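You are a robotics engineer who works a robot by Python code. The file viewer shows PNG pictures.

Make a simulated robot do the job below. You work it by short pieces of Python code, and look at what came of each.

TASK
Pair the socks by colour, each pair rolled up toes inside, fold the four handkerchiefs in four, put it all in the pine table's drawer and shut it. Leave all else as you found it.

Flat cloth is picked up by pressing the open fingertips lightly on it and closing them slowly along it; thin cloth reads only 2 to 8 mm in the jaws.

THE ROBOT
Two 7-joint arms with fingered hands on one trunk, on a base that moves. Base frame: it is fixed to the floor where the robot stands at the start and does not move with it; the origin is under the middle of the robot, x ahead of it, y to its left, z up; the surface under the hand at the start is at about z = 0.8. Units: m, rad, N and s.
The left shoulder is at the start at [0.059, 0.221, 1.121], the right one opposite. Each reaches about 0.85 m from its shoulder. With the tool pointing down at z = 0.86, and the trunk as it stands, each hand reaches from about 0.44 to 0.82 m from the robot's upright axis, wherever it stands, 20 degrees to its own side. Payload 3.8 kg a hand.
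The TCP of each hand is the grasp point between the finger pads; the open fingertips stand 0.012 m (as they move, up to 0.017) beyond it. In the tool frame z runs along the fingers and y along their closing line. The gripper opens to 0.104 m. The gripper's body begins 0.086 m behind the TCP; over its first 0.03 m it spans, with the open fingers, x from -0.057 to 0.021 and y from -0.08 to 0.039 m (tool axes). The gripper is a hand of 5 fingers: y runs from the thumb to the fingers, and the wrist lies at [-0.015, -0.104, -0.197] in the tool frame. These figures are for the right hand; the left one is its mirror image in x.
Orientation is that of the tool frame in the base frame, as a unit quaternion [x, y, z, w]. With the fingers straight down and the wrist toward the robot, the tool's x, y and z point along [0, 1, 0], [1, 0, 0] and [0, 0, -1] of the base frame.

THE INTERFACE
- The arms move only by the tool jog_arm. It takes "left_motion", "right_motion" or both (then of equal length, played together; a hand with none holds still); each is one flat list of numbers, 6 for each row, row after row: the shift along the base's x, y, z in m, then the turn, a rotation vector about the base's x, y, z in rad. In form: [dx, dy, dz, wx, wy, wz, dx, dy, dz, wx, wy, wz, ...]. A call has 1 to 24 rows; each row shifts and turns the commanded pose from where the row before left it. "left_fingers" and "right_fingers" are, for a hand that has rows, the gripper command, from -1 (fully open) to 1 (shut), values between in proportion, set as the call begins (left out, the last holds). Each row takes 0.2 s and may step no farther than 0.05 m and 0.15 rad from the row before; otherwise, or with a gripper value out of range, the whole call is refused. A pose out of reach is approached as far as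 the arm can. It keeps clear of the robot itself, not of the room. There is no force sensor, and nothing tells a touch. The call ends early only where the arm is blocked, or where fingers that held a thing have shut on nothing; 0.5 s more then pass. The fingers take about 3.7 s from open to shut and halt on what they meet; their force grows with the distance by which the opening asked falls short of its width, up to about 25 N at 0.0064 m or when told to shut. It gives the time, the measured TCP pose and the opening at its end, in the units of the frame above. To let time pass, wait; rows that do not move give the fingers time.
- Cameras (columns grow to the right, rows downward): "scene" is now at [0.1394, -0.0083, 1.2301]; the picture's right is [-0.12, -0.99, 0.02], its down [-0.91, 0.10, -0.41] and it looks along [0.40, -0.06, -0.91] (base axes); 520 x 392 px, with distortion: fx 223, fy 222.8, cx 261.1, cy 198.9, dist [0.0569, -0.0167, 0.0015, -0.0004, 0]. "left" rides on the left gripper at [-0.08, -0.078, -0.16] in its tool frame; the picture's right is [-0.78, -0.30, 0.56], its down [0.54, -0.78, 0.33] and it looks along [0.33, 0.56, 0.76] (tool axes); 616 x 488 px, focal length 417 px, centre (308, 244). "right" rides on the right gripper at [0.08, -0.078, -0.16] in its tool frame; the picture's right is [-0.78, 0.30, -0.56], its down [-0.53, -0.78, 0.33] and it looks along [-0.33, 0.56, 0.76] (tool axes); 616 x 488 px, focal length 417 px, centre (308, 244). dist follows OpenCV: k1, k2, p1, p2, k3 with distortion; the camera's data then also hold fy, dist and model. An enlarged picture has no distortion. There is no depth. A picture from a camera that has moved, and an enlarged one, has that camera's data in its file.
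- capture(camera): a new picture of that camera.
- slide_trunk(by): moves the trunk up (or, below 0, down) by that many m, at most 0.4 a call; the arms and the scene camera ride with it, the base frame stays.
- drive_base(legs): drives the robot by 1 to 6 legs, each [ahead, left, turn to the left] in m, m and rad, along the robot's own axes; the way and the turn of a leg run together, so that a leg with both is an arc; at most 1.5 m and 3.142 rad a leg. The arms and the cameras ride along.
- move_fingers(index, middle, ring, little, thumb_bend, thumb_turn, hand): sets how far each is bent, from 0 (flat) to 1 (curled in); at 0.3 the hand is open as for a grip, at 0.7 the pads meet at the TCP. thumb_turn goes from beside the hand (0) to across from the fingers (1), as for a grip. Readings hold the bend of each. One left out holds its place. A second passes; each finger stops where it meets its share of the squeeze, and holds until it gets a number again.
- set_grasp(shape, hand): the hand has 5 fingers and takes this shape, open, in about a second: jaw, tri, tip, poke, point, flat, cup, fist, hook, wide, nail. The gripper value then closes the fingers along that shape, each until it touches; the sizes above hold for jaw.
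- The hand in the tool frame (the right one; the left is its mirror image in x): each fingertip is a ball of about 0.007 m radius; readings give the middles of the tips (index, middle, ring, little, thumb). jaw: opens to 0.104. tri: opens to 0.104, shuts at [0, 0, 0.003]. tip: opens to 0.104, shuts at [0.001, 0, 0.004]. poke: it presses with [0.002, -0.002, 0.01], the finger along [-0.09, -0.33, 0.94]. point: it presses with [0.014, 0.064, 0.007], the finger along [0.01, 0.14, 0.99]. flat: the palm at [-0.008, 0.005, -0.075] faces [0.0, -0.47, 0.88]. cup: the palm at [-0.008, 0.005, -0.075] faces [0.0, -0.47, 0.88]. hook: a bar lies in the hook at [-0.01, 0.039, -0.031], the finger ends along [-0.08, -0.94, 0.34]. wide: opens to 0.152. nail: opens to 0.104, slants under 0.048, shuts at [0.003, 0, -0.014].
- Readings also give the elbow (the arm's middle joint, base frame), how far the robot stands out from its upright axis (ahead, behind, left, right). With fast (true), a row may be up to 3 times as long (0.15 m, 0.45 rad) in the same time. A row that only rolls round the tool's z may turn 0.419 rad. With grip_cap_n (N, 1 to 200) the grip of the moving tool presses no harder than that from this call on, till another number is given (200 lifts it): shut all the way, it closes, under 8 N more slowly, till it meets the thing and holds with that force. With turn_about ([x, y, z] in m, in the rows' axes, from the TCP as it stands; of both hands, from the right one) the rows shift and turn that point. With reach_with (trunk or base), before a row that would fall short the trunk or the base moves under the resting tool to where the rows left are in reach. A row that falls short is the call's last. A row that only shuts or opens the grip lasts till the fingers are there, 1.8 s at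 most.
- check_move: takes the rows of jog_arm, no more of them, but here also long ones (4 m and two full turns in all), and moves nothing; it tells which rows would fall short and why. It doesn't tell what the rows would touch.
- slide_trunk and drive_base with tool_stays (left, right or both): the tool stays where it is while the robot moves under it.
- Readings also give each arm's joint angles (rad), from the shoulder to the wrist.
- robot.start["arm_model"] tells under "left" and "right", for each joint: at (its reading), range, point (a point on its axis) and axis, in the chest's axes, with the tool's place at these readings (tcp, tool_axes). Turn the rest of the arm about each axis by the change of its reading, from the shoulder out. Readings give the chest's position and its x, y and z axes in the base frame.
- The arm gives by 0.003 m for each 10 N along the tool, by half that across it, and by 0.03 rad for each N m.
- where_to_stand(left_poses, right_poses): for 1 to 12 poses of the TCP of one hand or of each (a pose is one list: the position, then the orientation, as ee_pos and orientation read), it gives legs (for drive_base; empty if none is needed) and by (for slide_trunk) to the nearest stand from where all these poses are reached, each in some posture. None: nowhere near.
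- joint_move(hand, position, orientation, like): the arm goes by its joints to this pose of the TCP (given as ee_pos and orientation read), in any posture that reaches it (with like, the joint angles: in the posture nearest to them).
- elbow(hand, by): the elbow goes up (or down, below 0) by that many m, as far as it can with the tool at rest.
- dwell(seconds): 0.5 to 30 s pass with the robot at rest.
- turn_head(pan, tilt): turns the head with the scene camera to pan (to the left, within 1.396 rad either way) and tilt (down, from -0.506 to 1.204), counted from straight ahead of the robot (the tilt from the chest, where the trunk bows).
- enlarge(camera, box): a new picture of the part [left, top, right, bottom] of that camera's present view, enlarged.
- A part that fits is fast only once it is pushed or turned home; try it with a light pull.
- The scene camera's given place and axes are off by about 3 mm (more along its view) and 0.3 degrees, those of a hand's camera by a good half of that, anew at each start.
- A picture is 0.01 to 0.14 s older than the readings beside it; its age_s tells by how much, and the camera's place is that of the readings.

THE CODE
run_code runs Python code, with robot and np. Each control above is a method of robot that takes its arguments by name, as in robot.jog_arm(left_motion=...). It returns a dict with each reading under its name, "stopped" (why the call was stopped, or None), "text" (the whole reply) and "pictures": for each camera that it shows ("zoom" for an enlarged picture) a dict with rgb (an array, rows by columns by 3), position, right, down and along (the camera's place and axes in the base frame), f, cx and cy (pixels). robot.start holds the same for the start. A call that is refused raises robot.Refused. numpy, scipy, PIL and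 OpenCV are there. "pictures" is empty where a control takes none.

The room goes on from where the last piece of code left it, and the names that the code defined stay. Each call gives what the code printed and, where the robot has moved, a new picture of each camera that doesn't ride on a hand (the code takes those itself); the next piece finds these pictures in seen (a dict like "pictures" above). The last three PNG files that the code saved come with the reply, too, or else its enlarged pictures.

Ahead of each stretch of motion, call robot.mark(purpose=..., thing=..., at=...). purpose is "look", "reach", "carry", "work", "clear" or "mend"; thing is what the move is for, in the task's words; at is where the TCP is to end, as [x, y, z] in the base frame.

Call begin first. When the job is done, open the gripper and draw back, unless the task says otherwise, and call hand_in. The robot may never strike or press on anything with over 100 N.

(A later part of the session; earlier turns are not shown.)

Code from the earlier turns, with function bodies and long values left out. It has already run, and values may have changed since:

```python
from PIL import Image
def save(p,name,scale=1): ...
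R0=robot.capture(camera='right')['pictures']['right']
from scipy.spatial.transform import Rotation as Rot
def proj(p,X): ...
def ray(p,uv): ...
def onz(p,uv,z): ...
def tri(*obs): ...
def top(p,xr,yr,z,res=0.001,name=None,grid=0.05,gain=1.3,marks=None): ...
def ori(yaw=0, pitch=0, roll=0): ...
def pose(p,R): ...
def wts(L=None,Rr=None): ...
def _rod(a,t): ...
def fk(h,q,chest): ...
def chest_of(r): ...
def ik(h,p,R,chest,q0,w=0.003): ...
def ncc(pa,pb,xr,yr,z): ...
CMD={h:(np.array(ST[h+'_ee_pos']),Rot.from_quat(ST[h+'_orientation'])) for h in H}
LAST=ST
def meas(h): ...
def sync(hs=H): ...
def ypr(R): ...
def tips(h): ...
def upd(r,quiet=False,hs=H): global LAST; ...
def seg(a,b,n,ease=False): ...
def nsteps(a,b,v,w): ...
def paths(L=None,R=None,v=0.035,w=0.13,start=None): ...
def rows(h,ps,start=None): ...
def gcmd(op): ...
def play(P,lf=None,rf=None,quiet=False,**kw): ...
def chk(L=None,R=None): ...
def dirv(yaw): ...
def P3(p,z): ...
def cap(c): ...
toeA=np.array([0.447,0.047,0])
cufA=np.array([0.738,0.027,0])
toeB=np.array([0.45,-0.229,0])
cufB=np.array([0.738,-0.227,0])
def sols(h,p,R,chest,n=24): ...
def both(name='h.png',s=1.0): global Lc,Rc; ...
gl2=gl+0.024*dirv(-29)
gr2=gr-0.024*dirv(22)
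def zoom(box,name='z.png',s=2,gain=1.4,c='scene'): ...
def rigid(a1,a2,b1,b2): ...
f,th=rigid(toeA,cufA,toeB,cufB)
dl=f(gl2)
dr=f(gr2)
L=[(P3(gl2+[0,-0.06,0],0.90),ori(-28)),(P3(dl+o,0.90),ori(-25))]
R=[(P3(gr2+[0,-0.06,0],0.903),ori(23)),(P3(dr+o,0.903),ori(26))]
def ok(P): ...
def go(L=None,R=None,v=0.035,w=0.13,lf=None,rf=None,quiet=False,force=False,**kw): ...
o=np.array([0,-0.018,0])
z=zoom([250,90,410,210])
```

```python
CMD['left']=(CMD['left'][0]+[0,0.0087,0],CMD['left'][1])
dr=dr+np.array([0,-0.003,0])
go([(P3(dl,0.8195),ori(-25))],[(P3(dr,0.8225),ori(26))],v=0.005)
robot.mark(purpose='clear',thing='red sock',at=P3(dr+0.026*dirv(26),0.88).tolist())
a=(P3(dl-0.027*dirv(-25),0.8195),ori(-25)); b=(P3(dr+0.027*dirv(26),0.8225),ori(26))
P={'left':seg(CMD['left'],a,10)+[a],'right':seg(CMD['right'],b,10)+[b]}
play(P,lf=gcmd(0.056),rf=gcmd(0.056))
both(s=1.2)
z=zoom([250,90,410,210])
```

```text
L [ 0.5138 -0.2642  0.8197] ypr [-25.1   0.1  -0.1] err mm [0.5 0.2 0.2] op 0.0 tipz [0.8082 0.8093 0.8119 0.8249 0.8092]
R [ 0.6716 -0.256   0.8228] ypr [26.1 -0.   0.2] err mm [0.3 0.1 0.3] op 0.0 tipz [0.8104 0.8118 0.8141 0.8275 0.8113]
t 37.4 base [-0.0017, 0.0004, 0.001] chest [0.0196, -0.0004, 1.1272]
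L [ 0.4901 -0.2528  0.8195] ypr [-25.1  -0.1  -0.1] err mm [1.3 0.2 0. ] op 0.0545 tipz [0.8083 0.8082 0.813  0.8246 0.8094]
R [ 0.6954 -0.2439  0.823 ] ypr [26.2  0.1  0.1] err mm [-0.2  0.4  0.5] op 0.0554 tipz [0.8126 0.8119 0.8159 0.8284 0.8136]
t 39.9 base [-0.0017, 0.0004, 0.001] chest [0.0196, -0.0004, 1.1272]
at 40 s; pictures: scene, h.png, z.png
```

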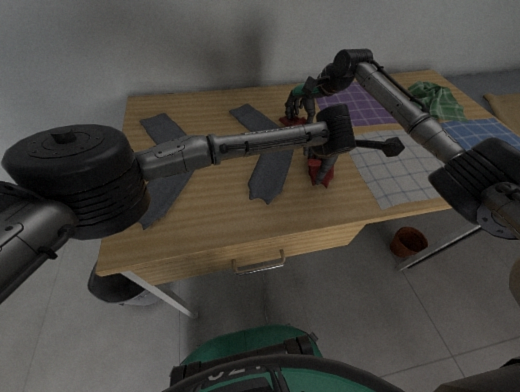

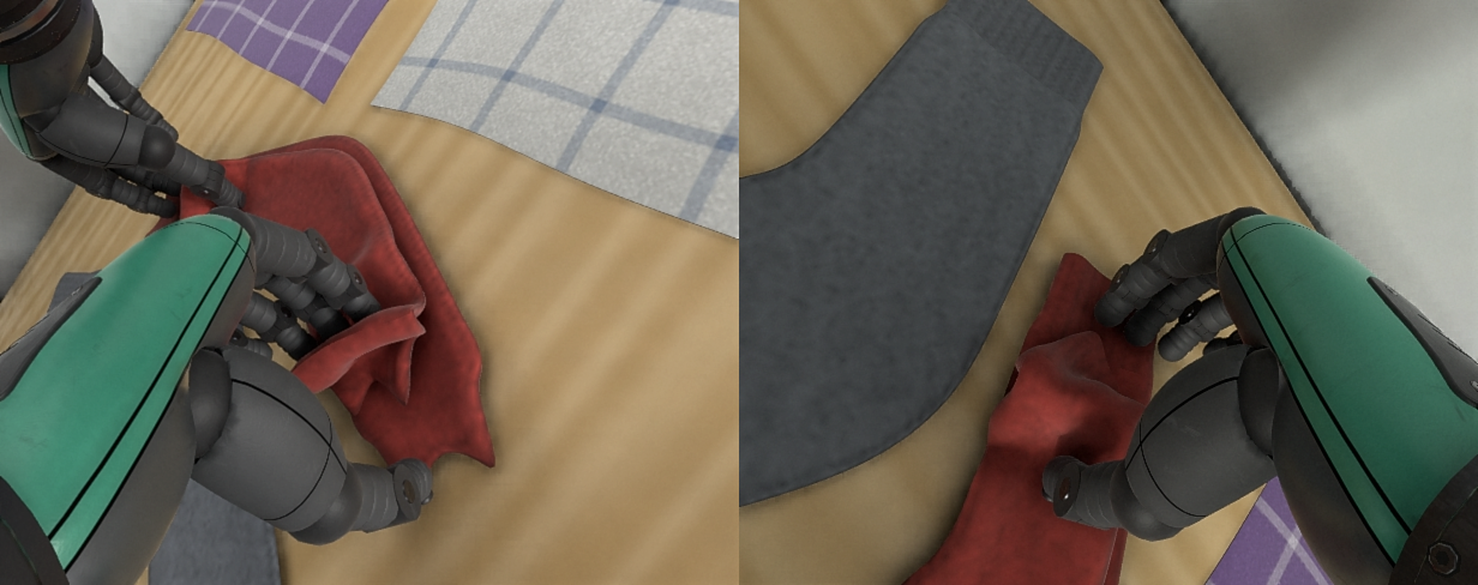

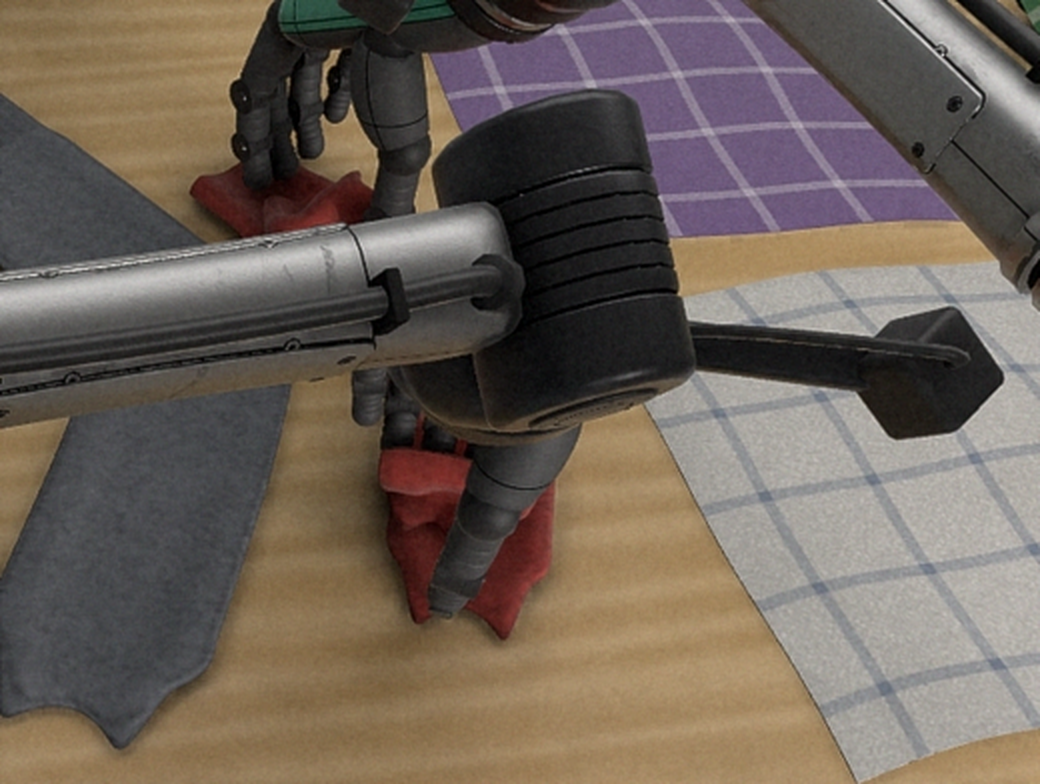

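```python
a=zoom([200,200,460,406],'a.png',1.5,1.6,'left'); b=zoom([170,180,430,386],'b.png',1.5,1.6,'right')
print(tips('left'),tips('right'))
print('spike R',tri((Lc,np.array([406,405])/1.2),(z,np.array([455,545])/2)))
```

```text
[[ 0.5186 -0.2734  0.8153]
 [ 0.5268 -0.2574  0.8152]
 [ 0.5336 -0.2424  0.82  ]
 [ 0.5419 -0.2295  0.8316]
 [ 0.4576 -0.2378  0.8164]] [[ 0.7246 -0.2238  0.8196]
 [ 0.7315 -0.2381  0.8189]
 [ 0.7394 -0.2534  0.8229]
 [ 0.7486 -0.2656  0.8354]
 [ 0.6636 -0.2604  0.8206]]
spike R (array([ 0.4868, -0.2513,  0.8073]), [0.004167895213865106, 0.004167895213865079])
at 40 s; pictures: a.png, b.png
```

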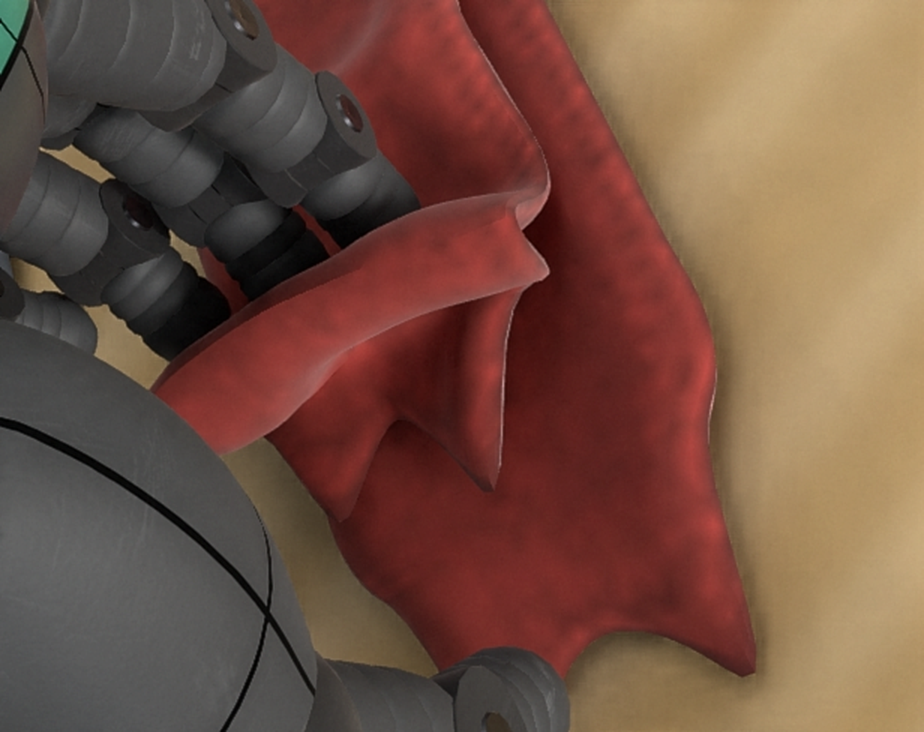

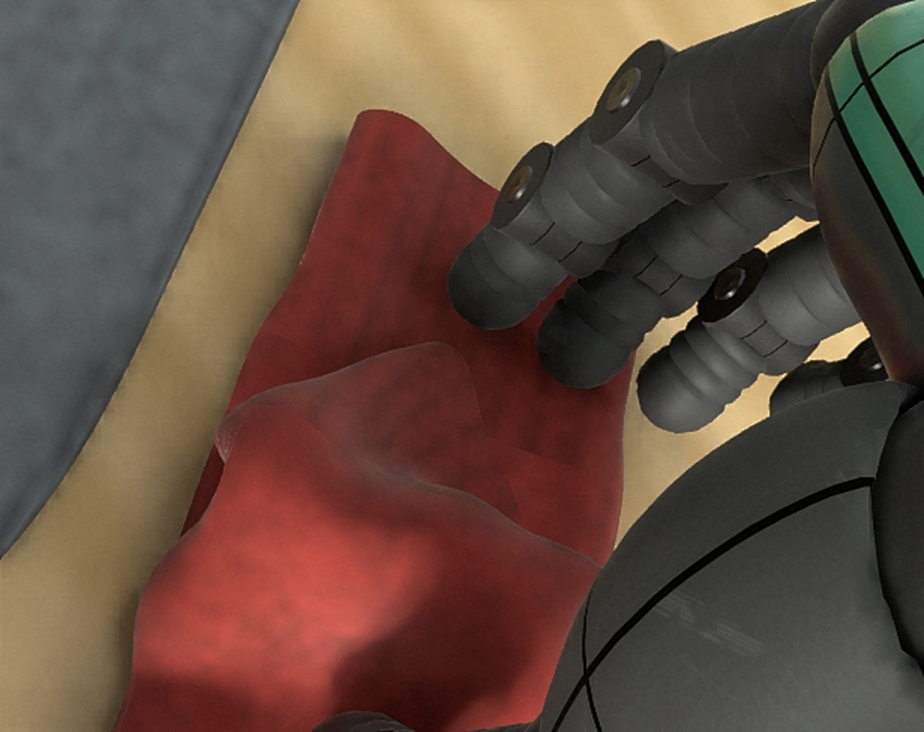

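```python
robot.mark(purpose='work',thing='red sock',at=P3(dr+0.02*dirv(26),0.82).tolist())
pl=dl-0.008*dirv(-25); pr=dr+0.012*dirv(26)
a1=(P3(dl-0.024*dirv(-25),0.835),ori(-25)); b1=(P3(dr+0.025*dirv(26),0.838),ori(26))
a=(P3(pl,0.835),ori(-25)); b=(P3(pr,0.838),ori(26))
a2=(P3(pl,0.8165),ori(-25)); b2=(P3(pr,0.8195),ori(26))
P={'left':[a1]+seg(a1,a,5)+seg(a,a2,4),'right':[b1]+seg(b1,b,5)+seg(b,b2,4)}
play(P,lf=gcmd(0.02),rf=gcmd(0.024))
a=zoom([200,200,460,406],'a.png',1.2,1.6,'left'); b=zoom([170,180,430,386],'b.png',1.2,1.6,'right')
```

```text
L [ 0.5069 -0.2618  0.8166] ypr [-25.1  -0.1  -0.2] err mm [ 0.8 -0.7  0.1] op 0.02 tipz [0.8052 0.8053 0.8096 0.8207 0.807 ]
R [ 0.6821 -0.2504  0.8199] ypr [26.2  0.1  0.2] err mm [0.  0.4 0.4] op 0.0241 tipz [0.8086 0.8094 0.8134 0.8249 0.8101]
t 42.3 base [-0.0017, 0.0004, 0.001] chest [0.0196, -0.0003, 1.1272]
at 42 s; pictures: scene, a.png, b.png
```

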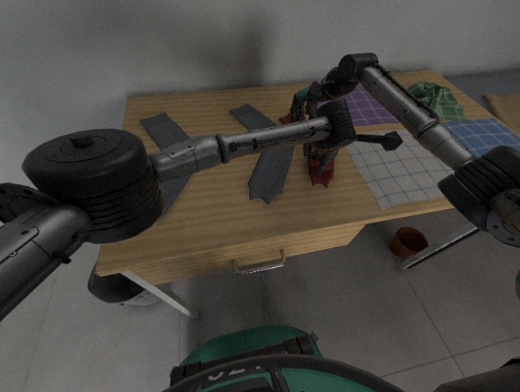

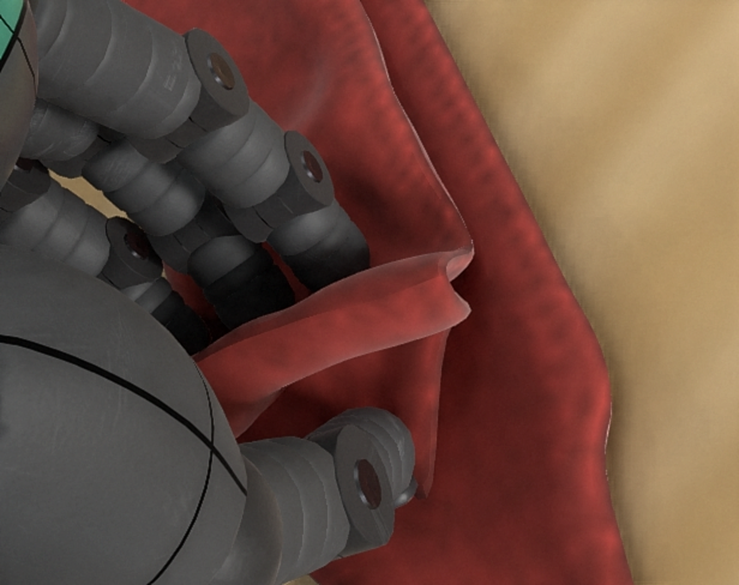

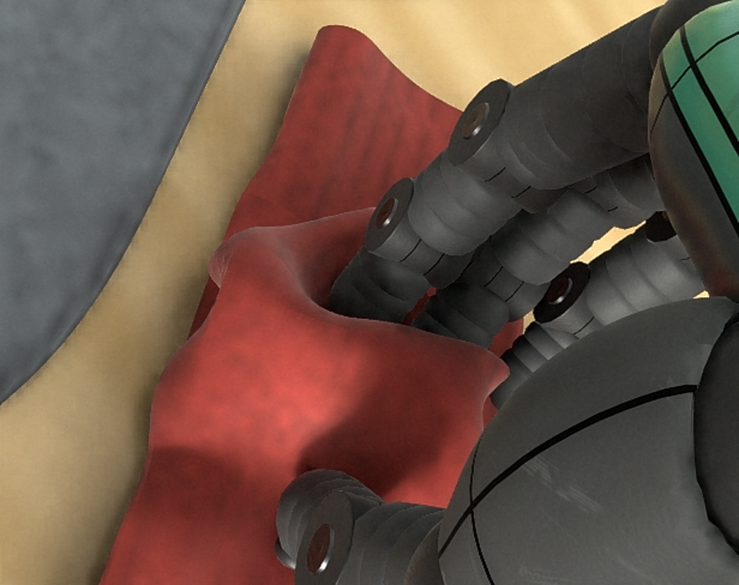

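```python
pl=pl+0.003*dirv(-25)
go([(P3(pl,0.8132),ori(-25,-1.5))],[(P3(pr,0.8168),ori(26,0))],v=0.004)
a=(P3(pl-0.021*dirv(-25),0.8135),ori(-25,-1.5)); b=(P3(pr+0.016*dirv(26),0.8168),ori(26))
P={'left':seg(CMD['left'],a,8)+[a],'right':seg(CMD['right'],b,6)+[b]*3}
play(P,lf=gcmd(0.062),rf=gcmd(0.056))
a=zoom([200,200,460,406],'a.png',1.2,1.6,'left'); b=zoom([170,180,430,386],'b.png',1.2,1.6,'right')
```

```text
L [ 0.5089 -0.2623  0.815 ] ypr [-25.1  -1.4   0.1] err mm [0.1 0.  1.8] op 0.0203 tipz [0.8051 0.8041 0.8085 0.8197 0.805 ]
R [ 0.6815 -0.2501  0.8184] ypr [26.1 -0.   0.2] err mm [-0.6  0.7  1.6] op 0.0241 tipz [0.8071 0.808  0.8119 0.8235 0.8086]
t 43.1 base [-0.0017, 0.0004, 0.001] chest [0.0189, -0.0001, 1.1274]
L [ 0.4909 -0.2541  0.8147] ypr [-25.2  -1.7  -0. ] err mm [ 1.1 -0.6  1.2] op 0.0365 tipz [0.8043 0.8053 0.8082 0.8205 0.8052]
R [ 0.6964 -0.2429  0.818 ] ypr [26.2 -0.   0.2] err mm [-0.1  0.9  1.2] op 0.0244 tipz [0.8078 0.8076 0.8107 0.823  0.808 ]
t 45.4 base [-0.0017, 0.0004, 0.001] chest [0.0192, -0.0001, 1.1273]
at 46 s; pictures: scene, a.png, b.png
```

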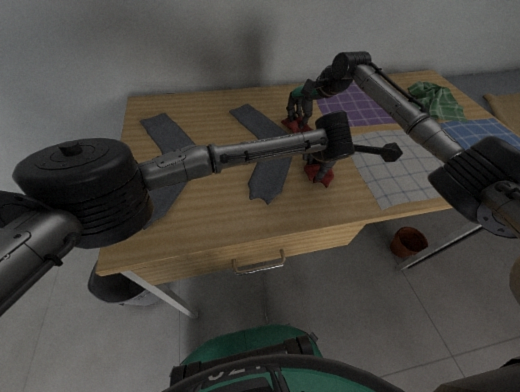

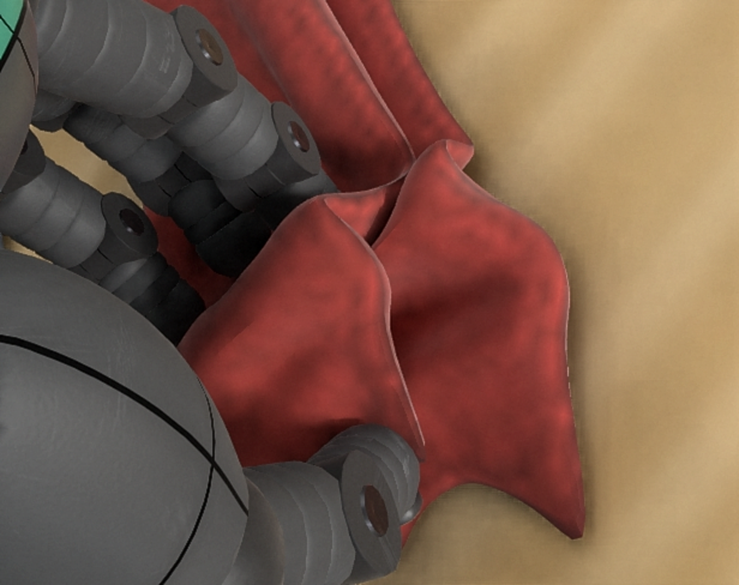

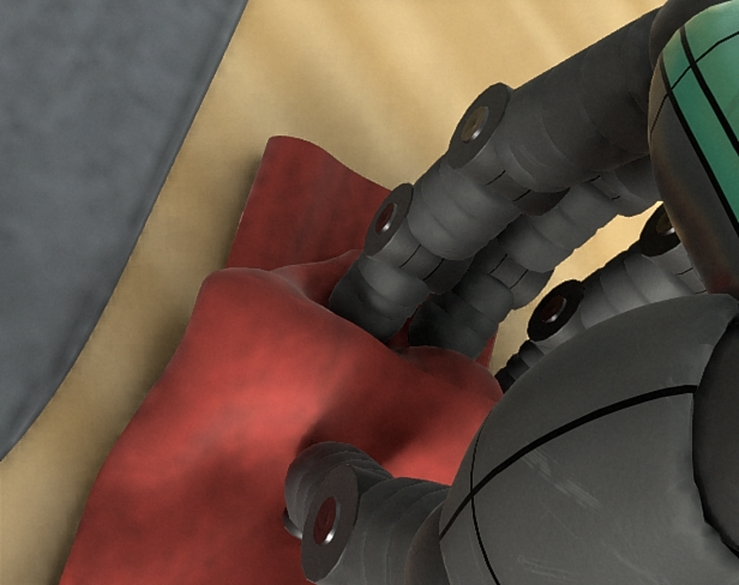

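```python
print(LAST['left_bend'],LAST['left_fingertips'],LAST['right_bend'])
robot.mark(purpose='clear',thing='red socks',at=[0.70,-0.22,0.88])
pl=CMD['left'][0];pr=CMD['right'][0]
go([(P3(pl,0.845),ori(-25)),(np.array([0.48,-0.13,0.87]),ori(-25))],[(P3(pr,0.85),ori(26)),(np.array([0.70,-0.27,0.89]),ori(26))],v=[0.012,0.035],lf=gcmd(0.04),rf=gcmd(0.03))
both(s=1.2)
z=zoom([250,90,410,210])
```

```text
[0.58, 0.52, 0.59, 0.59, 0.58, 1.0] [[-0.006, 0.0229, 0.0041], [0.0109, 0.0303, 0.0033], [0.0263, 0.0223, 0.0002], [0.0426, 0.0241, -0.0121], [0.0002, -0.0213, 0.0019]] [0.63, 0.59, 0.64, 0.64, 0.62, 1.0]
L [ 0.481  -0.1304  0.8704] ypr [-25.   -0.1  -0.1] err mm [ 1.  -0.4  0.4] op 0.0394 tipz [0.8592 0.8596 0.8633 0.8758 0.8604]
R [ 0.6998 -0.2689  0.8901] ypr [26.1  0.1 -0.1] err mm [-0.2  1.1  0.1] op 0.0275 tipz [0.8793 0.879  0.8825 0.8953 0.8804]
t 48.2 base [-0.0017, 0.0004, 0.001] chest [0.0202, -0.0, 1.1263]
at 48 s; pictures: scene, h.png, z.png
```

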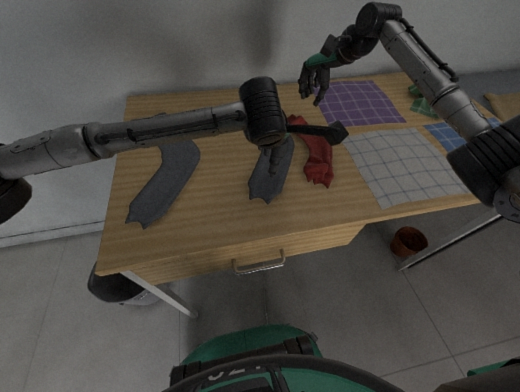

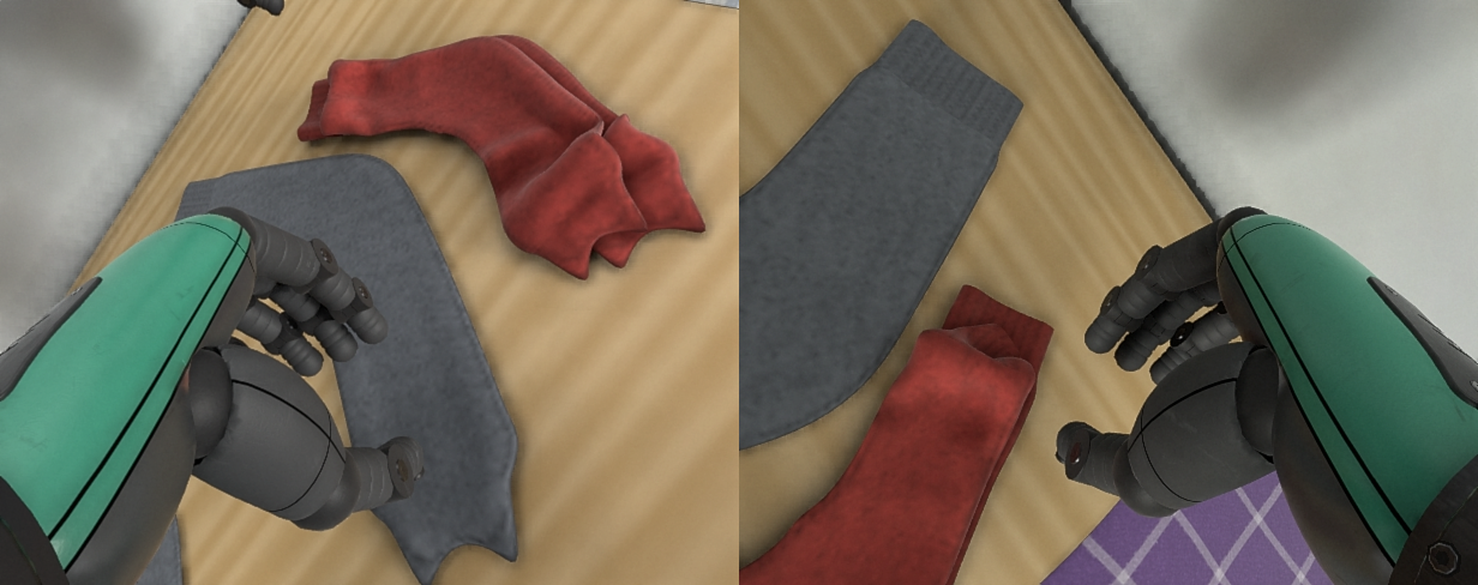

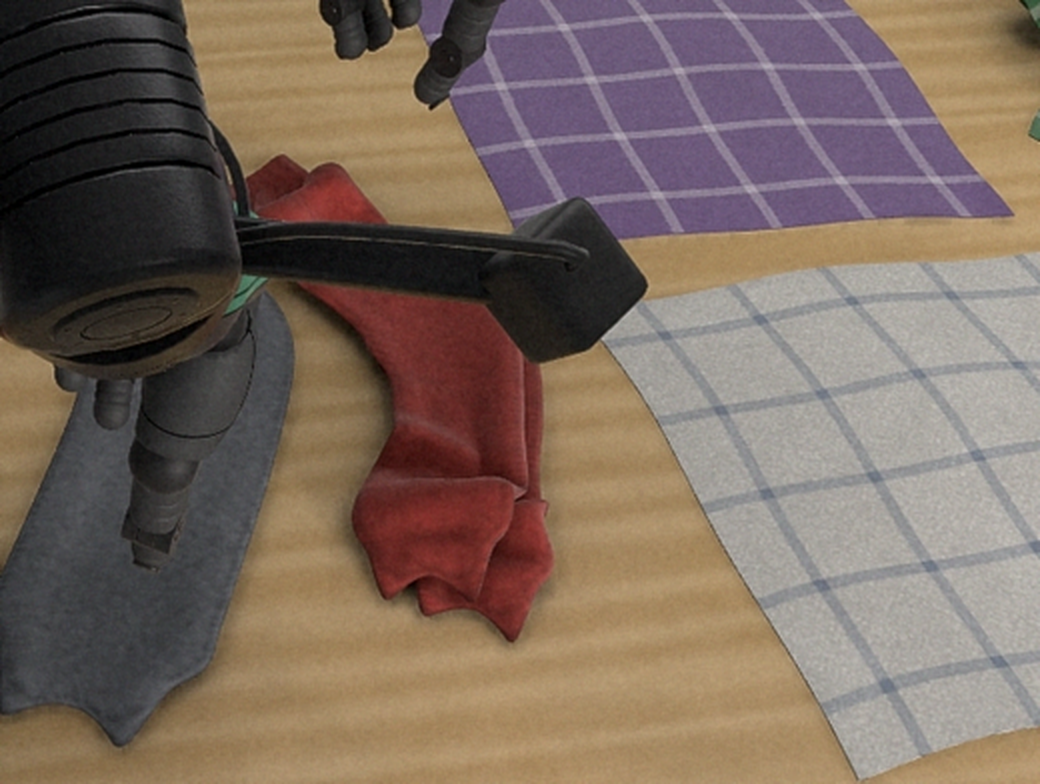

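```python
for a,b in [((585,279),(387,598)),((622,267),(424,615)),((705,231),(513,642)),((647,228),(480,600)),((624,115),(548,502)),((592,130),(515,483))]:
    print(tri((Lc,np.array(a)/1.2),(z,np.array(b)/2)))
a=top(Lc,(0.42,0.78),(-0.36,-0.16),0.808,res=0.0004,gain=1.6,grid=0.02)
b=top(z,(0.42,0.78),(-0.36,-0.16),0.808,res=0.0004,gain=1.6,grid=0.02)
Image.fromarray(np.hstack([a,b])).save('t0.png')
CH=chest_of(LAST); q0=np.array(LAST['right_joint angles'])
for p,yw in [([0.47,-0.24,0.815],-25),([0.53,-0.27,0.83],-25),([0.58,-0.29,0.83],-10),([0.55,-0.27,0.83],25),([0.62,-0.27,0.83],25)]:
    for pt in (-35,0,30,50,65):
        q,e=ik('right',np.array(p),ori(yw,pt),CH,q0); print(p,yw,pt,round(e,4),np.round(q,2),np.round(fk('right',q,CH)[2][3],2))
```

```text
(array([ 0.4654, -0.2148,  0.8116]), [0.0015094266115563766, 0.0015094266115564439])
(array([ 0.4557, -0.2265,  0.8112]), [0.0016452912611237885, 0.0016452912611237167])
(array([ 0.4364, -0.2531,  0.8144]), [0.0009712775143601007, 0.0009712775143602825])
(array([ 0.453 , -0.2439,  0.8205]), [0.0003459771746983614, 0.0003459771746983339])
(array([ 0.4853, -0.2802,  0.8327]), [0.0007170309656990038, 0.0007170309656990086])
(array([ 0.4872, -0.2643,  0.8436]), [0.0007459764008909093, 0.0007459764008907505])
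[0.47, -0.24, 0.815] -25 -35 0.0002 [ 0.45  1.01 -0.99  2.31 -0.51 -1.54  1.61] [ 0.12 -0.45  0.95]
[0.47, -0.24, 0.815] -25 0 0.0002 [ 0.58  0.97 -0.66  2.23  0.4  -1.6   1.28] [ 0.15 -0.45  0.96]
[0.47, -0.24, 0.815] -25 30 0.0001 [ 0.96  0.96 -0.85  1.85  1.06 -1.66  1.13] [ 0.2  -0.45  1.  ]
[0.47, -0.24, 0.815] -25 50 0.0001 [ 1.08  0.84 -0.91  1.5   1.32 -1.8   0.96] [ 0.24 -0.42  1.  ]
[0.47, -0.24, 0.815] -25 65 0.0001 [ 1.14  0.7  -0.92  1.18  1.42 -1.94  0.83] [ 0.27 -0.39  1.  ]
[0.53, -0.27, 0.83] -25 -35 0.0002 [ 0.4   0.93 -0.73  2.18 -0.42 -1.36  1.46] [ 0.12 -0.44  0.94]
[0.53, -0.27, 0.83] -25 0 0.0001 [ 0.72  0.93 -0.66  2.02  0.48 -1.53  1.15] [ 0.18 -0.44  0.97]
[0.53, -0.27, 0.83] -25 30 0.0001 [ 1.08  0.85 -0.84  1.57  1.04 -1.68  0.94] [ 0.24 -0.43  1.01]
[0.53, -0.27, 0.83] -25 50 0.0001 [ 1.22  0.68 -0.89  1.13  1.22 -1.85  0.75] [ 0.28 -0.39  1.02]
[0.53, -0.27, 0.83] -25 65 0.0001 [ 1.35  0.46 -0.9   0.62  1.22 -1.98  0.53] [ 0.32 -0.33  1.03]
[0.58, -0.29, 0.83] -10 -35 0.0002 [ 0.11  0.06  0.12  2.04 -0.05 -0.73  0.12] [ 0.07 -0.24  0.83]
[0.58, -0.29, 0.83] -10 0 0.0001 [ 0.83  0.95 -0.69  1.81  0.66 -1.27  0.8 ] [ 0.19 -0.45  0.99]
[0.58, -0.29, 0.83] -10 30 0.0001 [ 1.21  0.72 -0.89  1.26  1.04 -1.62  0.53] [ 0.27 -0.4   1.02]
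[0.58, -0.29, 0.83] -10 50 0.0001 [ 1.45  0.39 -0.96  0.53  1.06 -1.79  0.23] [ 0.33 -0.31  1.05]
[0.58, -0.29, 0.83] -10 65 0.0321 [ 1.53  0.25 -0.98  0.19  1.04 -1.84  0.1 ] [ 0.35 -0.27  1.08]
[0.55, -0.27, 0.83] 25 -35 0.0001 [ 0.02  0.61  0.12  1.96  1.16 -0.62 -0.53] [ 0.05 -0.39  0.88]
[0.55, -0.27, 0.83] 25 0 0.0001 [ 0.88  1.13 -0.81  1.83  1.16 -0.97  0.14] [ 0.17 -0.48  1.02]
[0.55, -0.27, 0.83] 25 30 0.0 [ 1.2   0.77 -0.94  1.4   1.15 -1.59  0.04] [ 0.26 -0.41  1.02]
[0.55, -0.27, 0.83] 25 50 0.0 [ 1.36  0.49 -1.06  0.94  1.09 -1.85 -0.09] [ 0.31 -0.34  1.03]
[0.55, -0.27, 0.83] 25 65 0.0043 [ 1.52  0.11 -1.1   0.21  0.92 -1.88 -0.37] [ 0.35 -0.23  1.07]
[0.62, -0.27, 0.83] 25 -35 0.0001 [ 0.55  1.08 -0.63  1.7   1.26 -0.19 -0.18] [ 0.14 -0.47  0.99]
[0.62, -0.27, 0.83] 25 0 0.0001 [ 1.    0.89 -0.78  1.51  1.13 -1.05 -0.03] [ 0.22 -0.43  1.  ]
[0.62, -0.27, 0.83] 25 30 0.0 [ 1.36  0.52 -0.97  0.93  1.08 -1.55 -0.16] [ 0.31 -0.35  1.03]
[0.62, -0.27, 0.83] 25 50 0.0176 [ 1.57  0.13 -1.05  0.2   0.95 -1.64 -0.4 ] [ 0.35 -0.23  1.08]
[0.62, -0.27, 0.83] 25 65 0.052 [ 1.56  0.1  -1.15  0.19  0.95 -1.74 -0.39] [ 0.35 -0.22  1.08]
at 48 s; pictures: t0.png
```

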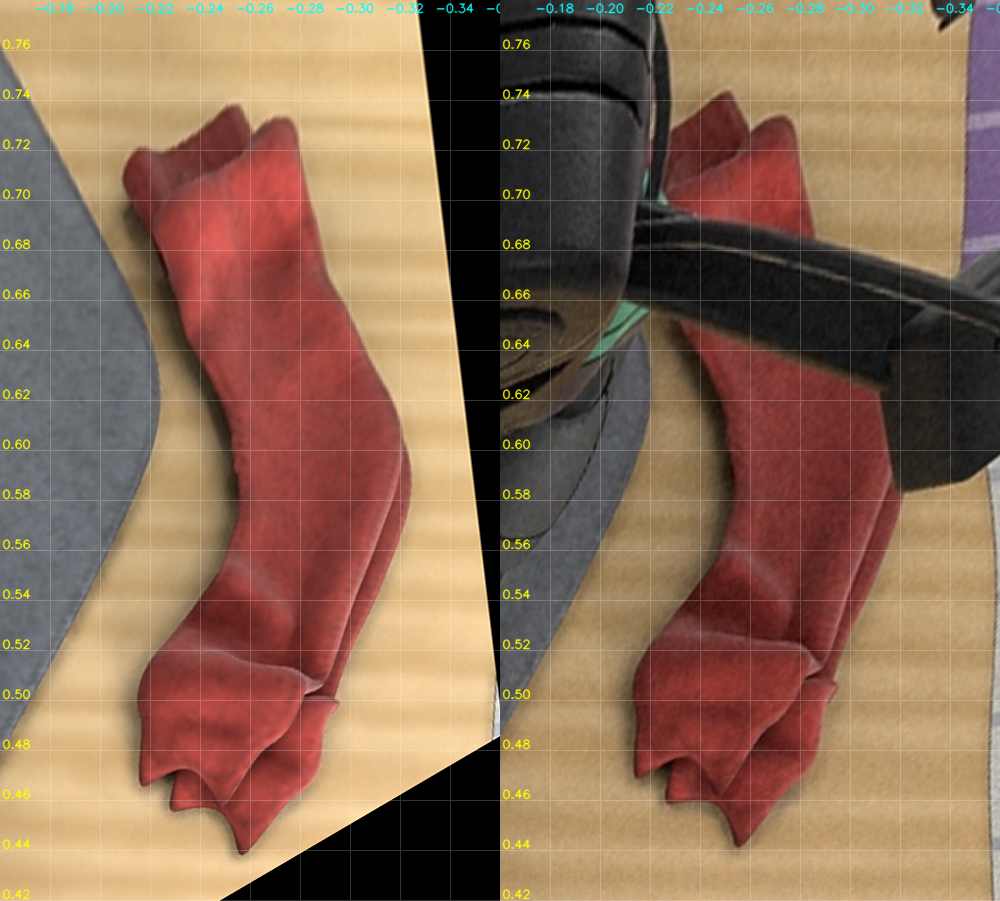

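```python
def by_thumb(th,R,op): return np.asarray(th,float)-R.apply([0,-(op/2+0.007),0.003])
def by_fing(f,R,op): return np.asarray(f,float)-R.apply([0,(op/2+0.007),0.004])
Ra=ori(-25,-35); op=0.05
th0=np.array([0.424,-0.233,0.822]); pa=by_thumb(th0,Ra,op); print(pa)
robot.mark(purpose='reach',thing='red socks, toes',at=pa.tolist())
go([([0.49,0.05,0.88],ori(-10)),([0.50,0.16,0.88],ori(0)),([0.50,0.16,0.88],ori(0))],
   [([0.60,-0.28,0.90],ori(5,-10)),(pa+[0,0,0.04],Ra),(pa,Ra)],rf=gcmd(op),v=[0.04,0.04,0.015])
print(tips('right'),LAST['right_joint angles'],LAST['right_elbow'])
Rc=cap('right'); zr=zoom([150,170,410,488-112],'a.png',1.6,1.6,'right'); save(Rc,'r.png')
z=zoom([270,110,390,200])
```

```text
[ 0.4462 -0.2434  0.8428]
CHECK: right hand would fall short: row 11 (row 11: joint 4 at its end (1 is at the shoulder); short by 0.007 m and 0.017 rad; another posture of the arm reaches the last pose; with reach_with the robot looks for a place from which the rows are in reach)
Traceback (most recent call last):
  File "code23", line 6, in <module>
    go([([0.49,0.05,0.88],ori(-10)),([0.50,0.16,0.88],ori(0)),([0.50,0.16,0.88],ori(0))],
    ~~^^^^^^^^^^^^^^^^^^^^^^^^^^^^^^^^^^^^^^^^^^^^^^^^^^^^^^^^^^^^^^^^^^^^^^^^^^^^^^^^^^^
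  File "code16", line 12, in go
    if not force and not ok(P): raise RuntimeError('out of reach')
                                ^^^^^^^^^^^^^^^^^^^^^^^^^^^^^^^^^^
RuntimeError: out of reach
at 48 s; pictures: scene
```

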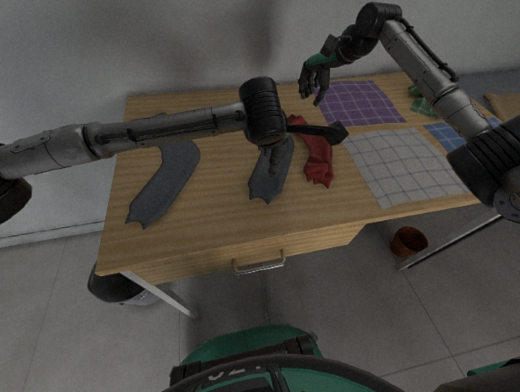

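```python
Ra=ori(-22,-33); pa=by_thumb(th0,Ra,op)
go([([0.49,0.05,0.88],ori(-10)),([0.50,0.16,0.88],ori(0)),([0.50,0.16,0.88],ori(0))],
   [([0.60,-0.28,0.90],ori(5,-10)),(pa+[0.012,-0.005,0.022],ori(-20,-28)),(pa,Ra)],rf=gcmd(op),v=[0.04,0.04,0.015])
print(tips('right'),LAST['right_joint angles'],LAST['right_elbow'])
Rc=cap('right'); zr=zoom([150,170,410,488-112],'a.png',1.6,1.6,'right'); save(Rc,'r.png')
z=zoom([270,110,390,200])
```

```text
L [0.5013 0.1602 0.8802] ypr [ 0.2  0.  -0.3] err mm [1.3 0.2 0.2] op 0.0394 tipz [0.8689 0.8693 0.8729 0.8854 0.8702]
R [ 0.4478 -0.2398  0.8421] ypr [-21.7 -33.1  -0. ] err mm [0.4 2.6 0.2] op 0.0473 tipz [0.8495 0.8491 0.8524 0.8643 0.8149]
t 51.0 base [-0.0017, 0.0004, 0.001] chest [0.0195, 0.0002, 1.127]
[[ 0.4767 -0.2456  0.8565]
 [ 0.4706 -0.2608  0.8561]
 [ 0.4626 -0.276   0.8594]
 [ 0.4525 -0.2882  0.8713]
 [ 0.4236 -0.2302  0.8219]] [0.386, 1.112, -0.906, 2.454, -0.438, -1.529, 1.576] [0.1091, -0.472, 0.977]
at 51 s; pictures: scene, a.png, r.png, z.png
```

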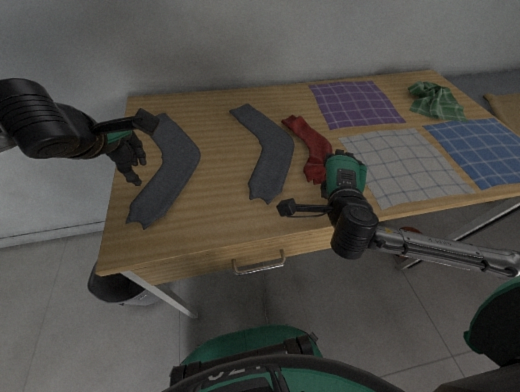

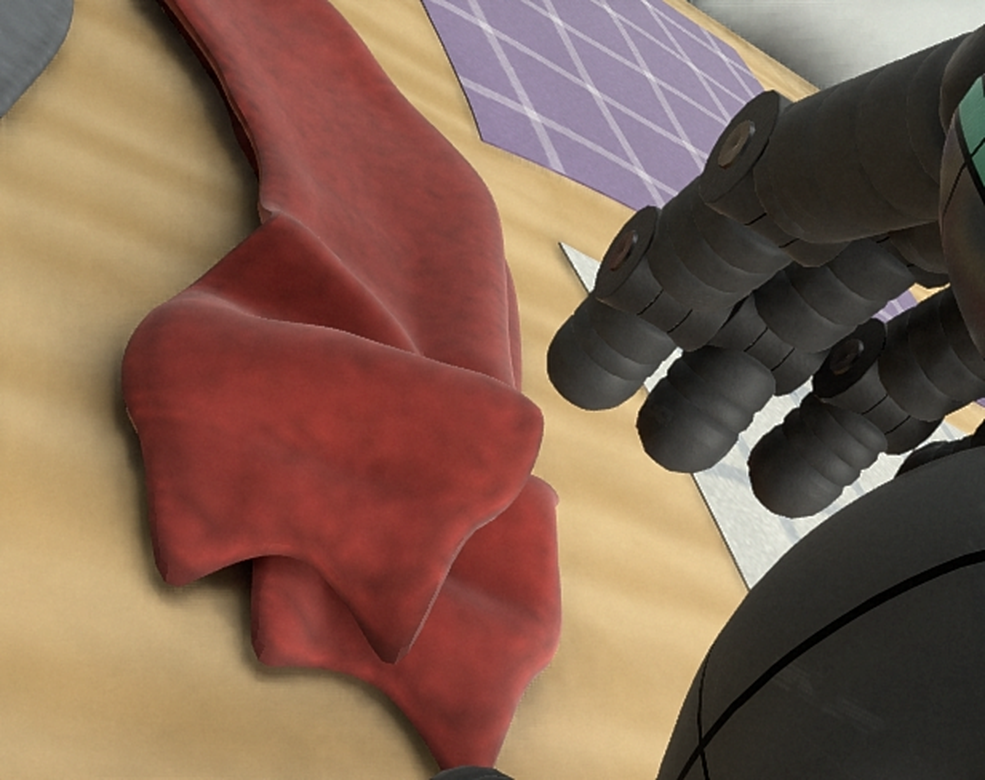

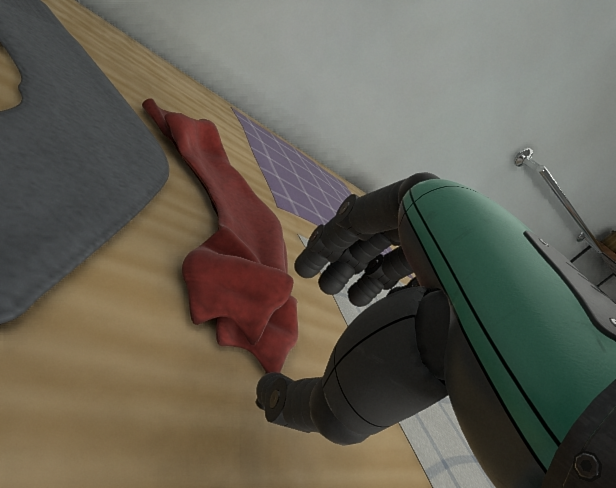

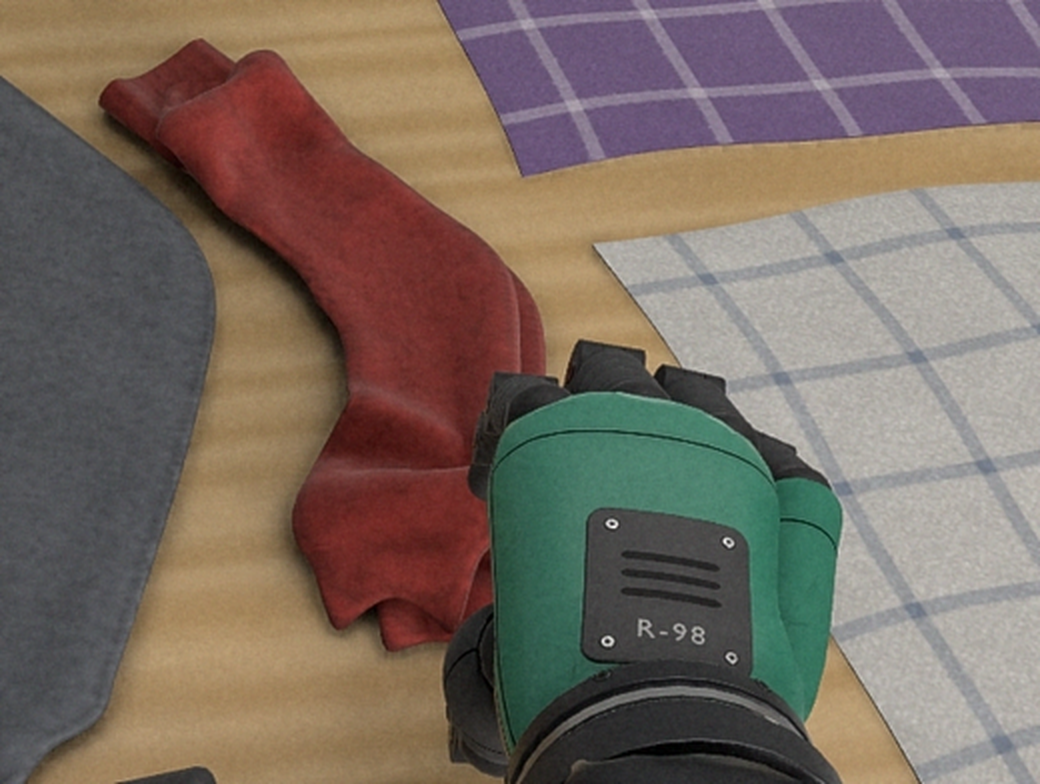

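```python
for n,a,b in [('upL',(585,279),(175,585)),('loL',(622,267),(262,662)),('upR',(647,228),(395,660)),('loNotch',(660,230),(365,685)),('upNotch',(606,233),(290,557)),('loHump',(624,115),(548,488)),('upHump',(592,130),(540,415))]:
    print(n,tri((Lc,np.array(a)/1.2),(zr,np.array(b)/1.6)))
print('white corner',tri((zr,np.array([560,242])/1.6),(z,np.array([593,243])/2),(R0,np.array([599,248])/1.5)))
print('purple corner',tri((zr,np.array([482,141])/1.6),(z,np.array([523,177])/2),(R0,np.array([599,191])/1.5)))
```

```text
upL (array([ 0.4707, -0.2163,  0.8011]), [0.0026485767272797184, 0.0026485767272797695])
loL (array([ 0.4611, -0.2287,  0.8002]), [0.0030931835393656405, 0.0030931835393654804])
upR (array([ 0.4609, -0.2472,  0.8056]), [0.0033863893113344496, 0.0033863893113344917])
loNotch (array([ 0.46  , -0.2491,  0.7988]), [0.005964819168673625, 0.00596481916867362])
upNotch (array([ 0.4767, -0.2369,  0.8034]), [0.005486615088932361, 0.005486615088932311])
loHump (array([ 0.4998, -0.289 ,  0.8126]), [0.00472644894291334, 0.004726448942913247])
upHump (array([ 0.4985, -0.2715,  0.8277]), [0.0025706888044961266, 0.00257068880449611])
white corner (array([ 0.6245, -0.3578,  0.7977]), [0.002551104514332821, 0.0025877173407100377, 0.002363625942081007])
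purple corner (array([ 0.6635, -0.3473,  0.797 ]), [0.0027073325423580537, 0.0027168148929022492, 0.0012442173517754121])
at 51 s; pictures: none, as the robot has not moved
```

```python
def side(hd,rho,h='right'):
    return Rot.from_rotvec(dirv(hd+90)*np.radians(rho))*ori(hd+(90 if h=='right' else -90))
CH=chest_of(LAST); q0=np.array(LAST['right_joint angles'])
for p,hd in [([0.465,-0.24,0.815],-25),([0.53,-0.27,0.83],-25),([0.58,-0.29,0.83],0),([0.58,-0.27,0.83],25),([0.65,-0.26,0.83],25)]:
    q=np.array([0.5,1.0,-0.6,2.0,1.2,-0.6,-0.5])
    for pt in (-50,-25,0,30,60):
        q,e=ik('right',np.array(p),side(hd,pt),CH,q); print(p,hd,pt,round(e,4),np.round(q,2),np.round(fk('right',q,CH)[2][3],2))
```

```text
[0.465, -0.24, 0.815] -25 -50 0.0001 [-0.23  0.96 -0.07  2.36  0.37 -0.67 -0.58] [ 0.02 -0.46  0.95]
[0.465, -0.24, 0.815] -25 -25 0.0001 [ 0.08  1.01 -0.11  2.21  1.02 -0.98 -0.69] [ 0.07 -0.47  0.96]
[0.465, -0.24, 0.815] -25 0 0.0001 [ 0.4   0.89 -0.21  1.9   1.38 -1.34 -0.73] [ 0.13 -0.44  0.94]
[0.465, -0.24, 0.815] -25 30 0.0001 [ 0.69  0.71 -0.31  1.41  1.6  -1.71 -0.68] [ 0.2  -0.4   0.94]
[0.465, -0.24, 0.815] -25 60 0.0002 [ 0.98  0.55 -0.52  0.75  1.8  -1.98 -0.67] [ 0.26 -0.36  0.96]
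[0.53, -0.27, 0.83] -25 -50 0.0001 [ 0.16  1.18 -0.34  2.16  0.53 -0.58 -0.48] [ 0.09 -0.49  1.  ]
[0.53, -0.27, 0.83] -25 -25 0.0001 [ 0.44  1.07 -0.35  1.96  1.2  -0.95 -0.79] [ 0.12 -0.47  0.98]
[0.53, -0.27, 0.83] -25 0 0.0001 [ 0.72  0.89 -0.42  1.6   1.47 -1.36 -0.84] [ 0.18 -0.44  0.97]
[0.53, -0.27, 0.83] -25 30 0.0001 [ 1.03  0.64 -0.5   0.97  1.6  -1.76 -0.85] [ 0.26 -0.38  0.98]
[0.53, -0.27, 0.83] -25 60 0.0279 [ 1.35  0.43 -0.83  0.2   1.85 -1.98 -0.93] [ 0.32 -0.32  1.03]
[0.58, -0.29, 0.83] 0 -50 0.0002 [ 0.36  1.01 -0.27  1.75  1.65 -0.75 -1.86] [ 0.12 -0.46  0.97]
[0.58, -0.29, 0.83] 0 -25 0.0001 [ 0.76  0.91 -0.47  1.5   1.59 -1.22 -1.55] [ 0.19 -0.44  0.98]
[0.58, -0.29, 0.83] 0 0 0.0001 [ 1.12  0.68 -0.63  1.01  1.55 -1.64 -1.44] [ 0.27 -0.39  1.  ]
[0.58, -0.29, 0.83] 0 30 0.032 [ 1.49  0.35 -0.83  0.19  1.47 -1.9  -1.52] [ 0.34 -0.3   1.07]
[0.58, -0.29, 0.83] 0 60 0.0969 [ 1.54  0.37 -1.81  0.2   2.45 -1.98 -1.26] [ 0.33 -0.3   1.06]
[0.58, -0.27, 0.83] 25 -50 0.0002 [ 0.59  0.83 -0.27  1.44  1.81 -1.27 -2.32] [ 0.17 -0.43  0.95]
[0.58, -0.27, 0.83] 25 -25 0.0001 [ 0.94  0.74 -0.5   1.23  1.63 -1.57 -1.98] [ 0.23 -0.41  0.98]
[0.58, -0.27, 0.83] 25 0 0.0001 [ 1.29  0.49 -0.71  0.71  1.46 -1.87 -1.87] [ 0.31 -0.34  1.03]
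[0.58, -0.27, 0.83] 25 30 0.0446 [ 1.55  0.24 -1.33  0.19  1.73 -1.98 -1.84] [ 0.35 -0.26  1.07]
[0.58, -0.27, 0.83] 25 60 0.1074 [ 1.68  0.19 -2.54  0.32  2.77 -1.98 -1.64] [ 0.35 -0.26  1.08]
[0.65, -0.26, 0.83] 25 -50 0.0003 [ 0.89  0.65 -0.4   1.07  1.73 -1.33 -2.41] [ 0.24 -0.39  0.96]
[0.65, -0.26, 0.83] 25 -25 0.0001 [ 1.26  0.5  -0.62  0.68  1.53 -1.6  -2.18] [ 0.3  -0.35  1.02]
[0.65, -0.26, 0.83] 25 0 0.0303 [ 1.53  0.27 -0.79  0.19  1.36 -1.73 -2.1 ] [ 0.34 -0.28  1.08]
[0.65, -0.26, 0.83] 25 30 0.091 [ 1.55  0.2  -0.88  0.19  1.27 -1.87 -1.84] [ 0.35 -0.26  1.08]
[0.65, -0.26, 0.83] 25 60 0.1551 [ 1.61  0.18 -1.72  0.19  1.99 -1.98 -1.62] [ 0.35 -0.24  1.08]
at 51 s; pictures: none, as the robot has not moved
```

```python
hd=-24
g=np.array([0.468,-0.243,0.0])
robot.mark(purpose='reach',thing='red socks, toes',at=P3(g,0.812).tolist())
go(R=[([0.455,-0.245,0.865],side(hd,-20)*Rot.from_euler('z',45,degrees=True))],v=0.03,rf=-1)
upd(robot.set_grasp(shape='tri',hand='right'),hs=('right',))
print(LAST['right_fingertips'],LAST['right_bend'])
go(R=[(P3(g-0.005*dirv(hd),0.85),side(hd,-42)),(P3(g,0.826),side(hd,-42))],v=[0.03,0.01],rf=gcmd(0.074))
print(LAST['right_fingertips'],LAST['right_bend'],LAST['right_joint angles']);print(tips('right'))
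Rc=cap('right'); save(Rc,'r.png',1.5)
z=zoom([270,110,390,200])
```

```text
R [ 0.4551 -0.2433  0.8648] ypr [ 22.6 -13.9 -14.4] err mm [ 0.1  1.7 -0.2] op 0.0954 tipz [0.869  0.8706 0.8771 0.8982 0.8427]
t 52.8 base [-0.0017, 0.0004, 0.001] chest [0.0196, -0.0, 1.127]
R [ 0.455  -0.2435  0.8646] ypr [ 22.5 -14.  -14.3] err mm [ 0.   1.5 -0.4] op 0.0954 tipz [0.8673 0.8704 0.9117 0.9178 0.8416]
t 53.8 base [-0.0017, 0.0004, 0.001] chest [0.0196, -0.0, 1.127]
[[0.008, 0.0587, 0.0028], [-0.0096, 0.0591, 0.0041], [-0.0263, -0.0067, -0.0526], [-0.0368, -0.01, -0.0572], [0.0, -0.0605, 0.0014]] [0.31, 0.3, 0.93, 0.93, 0.34, 0.98]
R [ 0.4681 -0.2414  0.8264] ypr [ 65.8   0.1 -42.1] err mm [0.1 1.6 0.4] op 0.0731 tipz [0.8106 0.8223 0.8767 0.8896 0.8177]
t 56.4 base [-0.0017, 0.0004, 0.001] chest [0.0197, -0.0, 1.127]
[[0.0086, 0.0443, 0.004], [-0.0089, 0.0442, 0.004], [-0.0251, -0.0074, -0.0545], [-0.0358, -0.0082, -0.0622], [0.0, -0.0451, 0.0024]] [0.42, 0.42, 0.95, 0.96, 0.42, 0.99] [0.515, 1.482, -0.82, 2.342, 0.412, -0.545, -0.024]
[[ 0.4828 -0.1995  0.8176]
 [ 0.4947 -0.2049  0.8293]
 [ 0.4488 -0.2407  0.8837]
 [ 0.451  -0.2426  0.8966]
 [ 0.4511 -0.2832  0.8247]]
at 56 s; pictures: scene, r.png, z.png
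```

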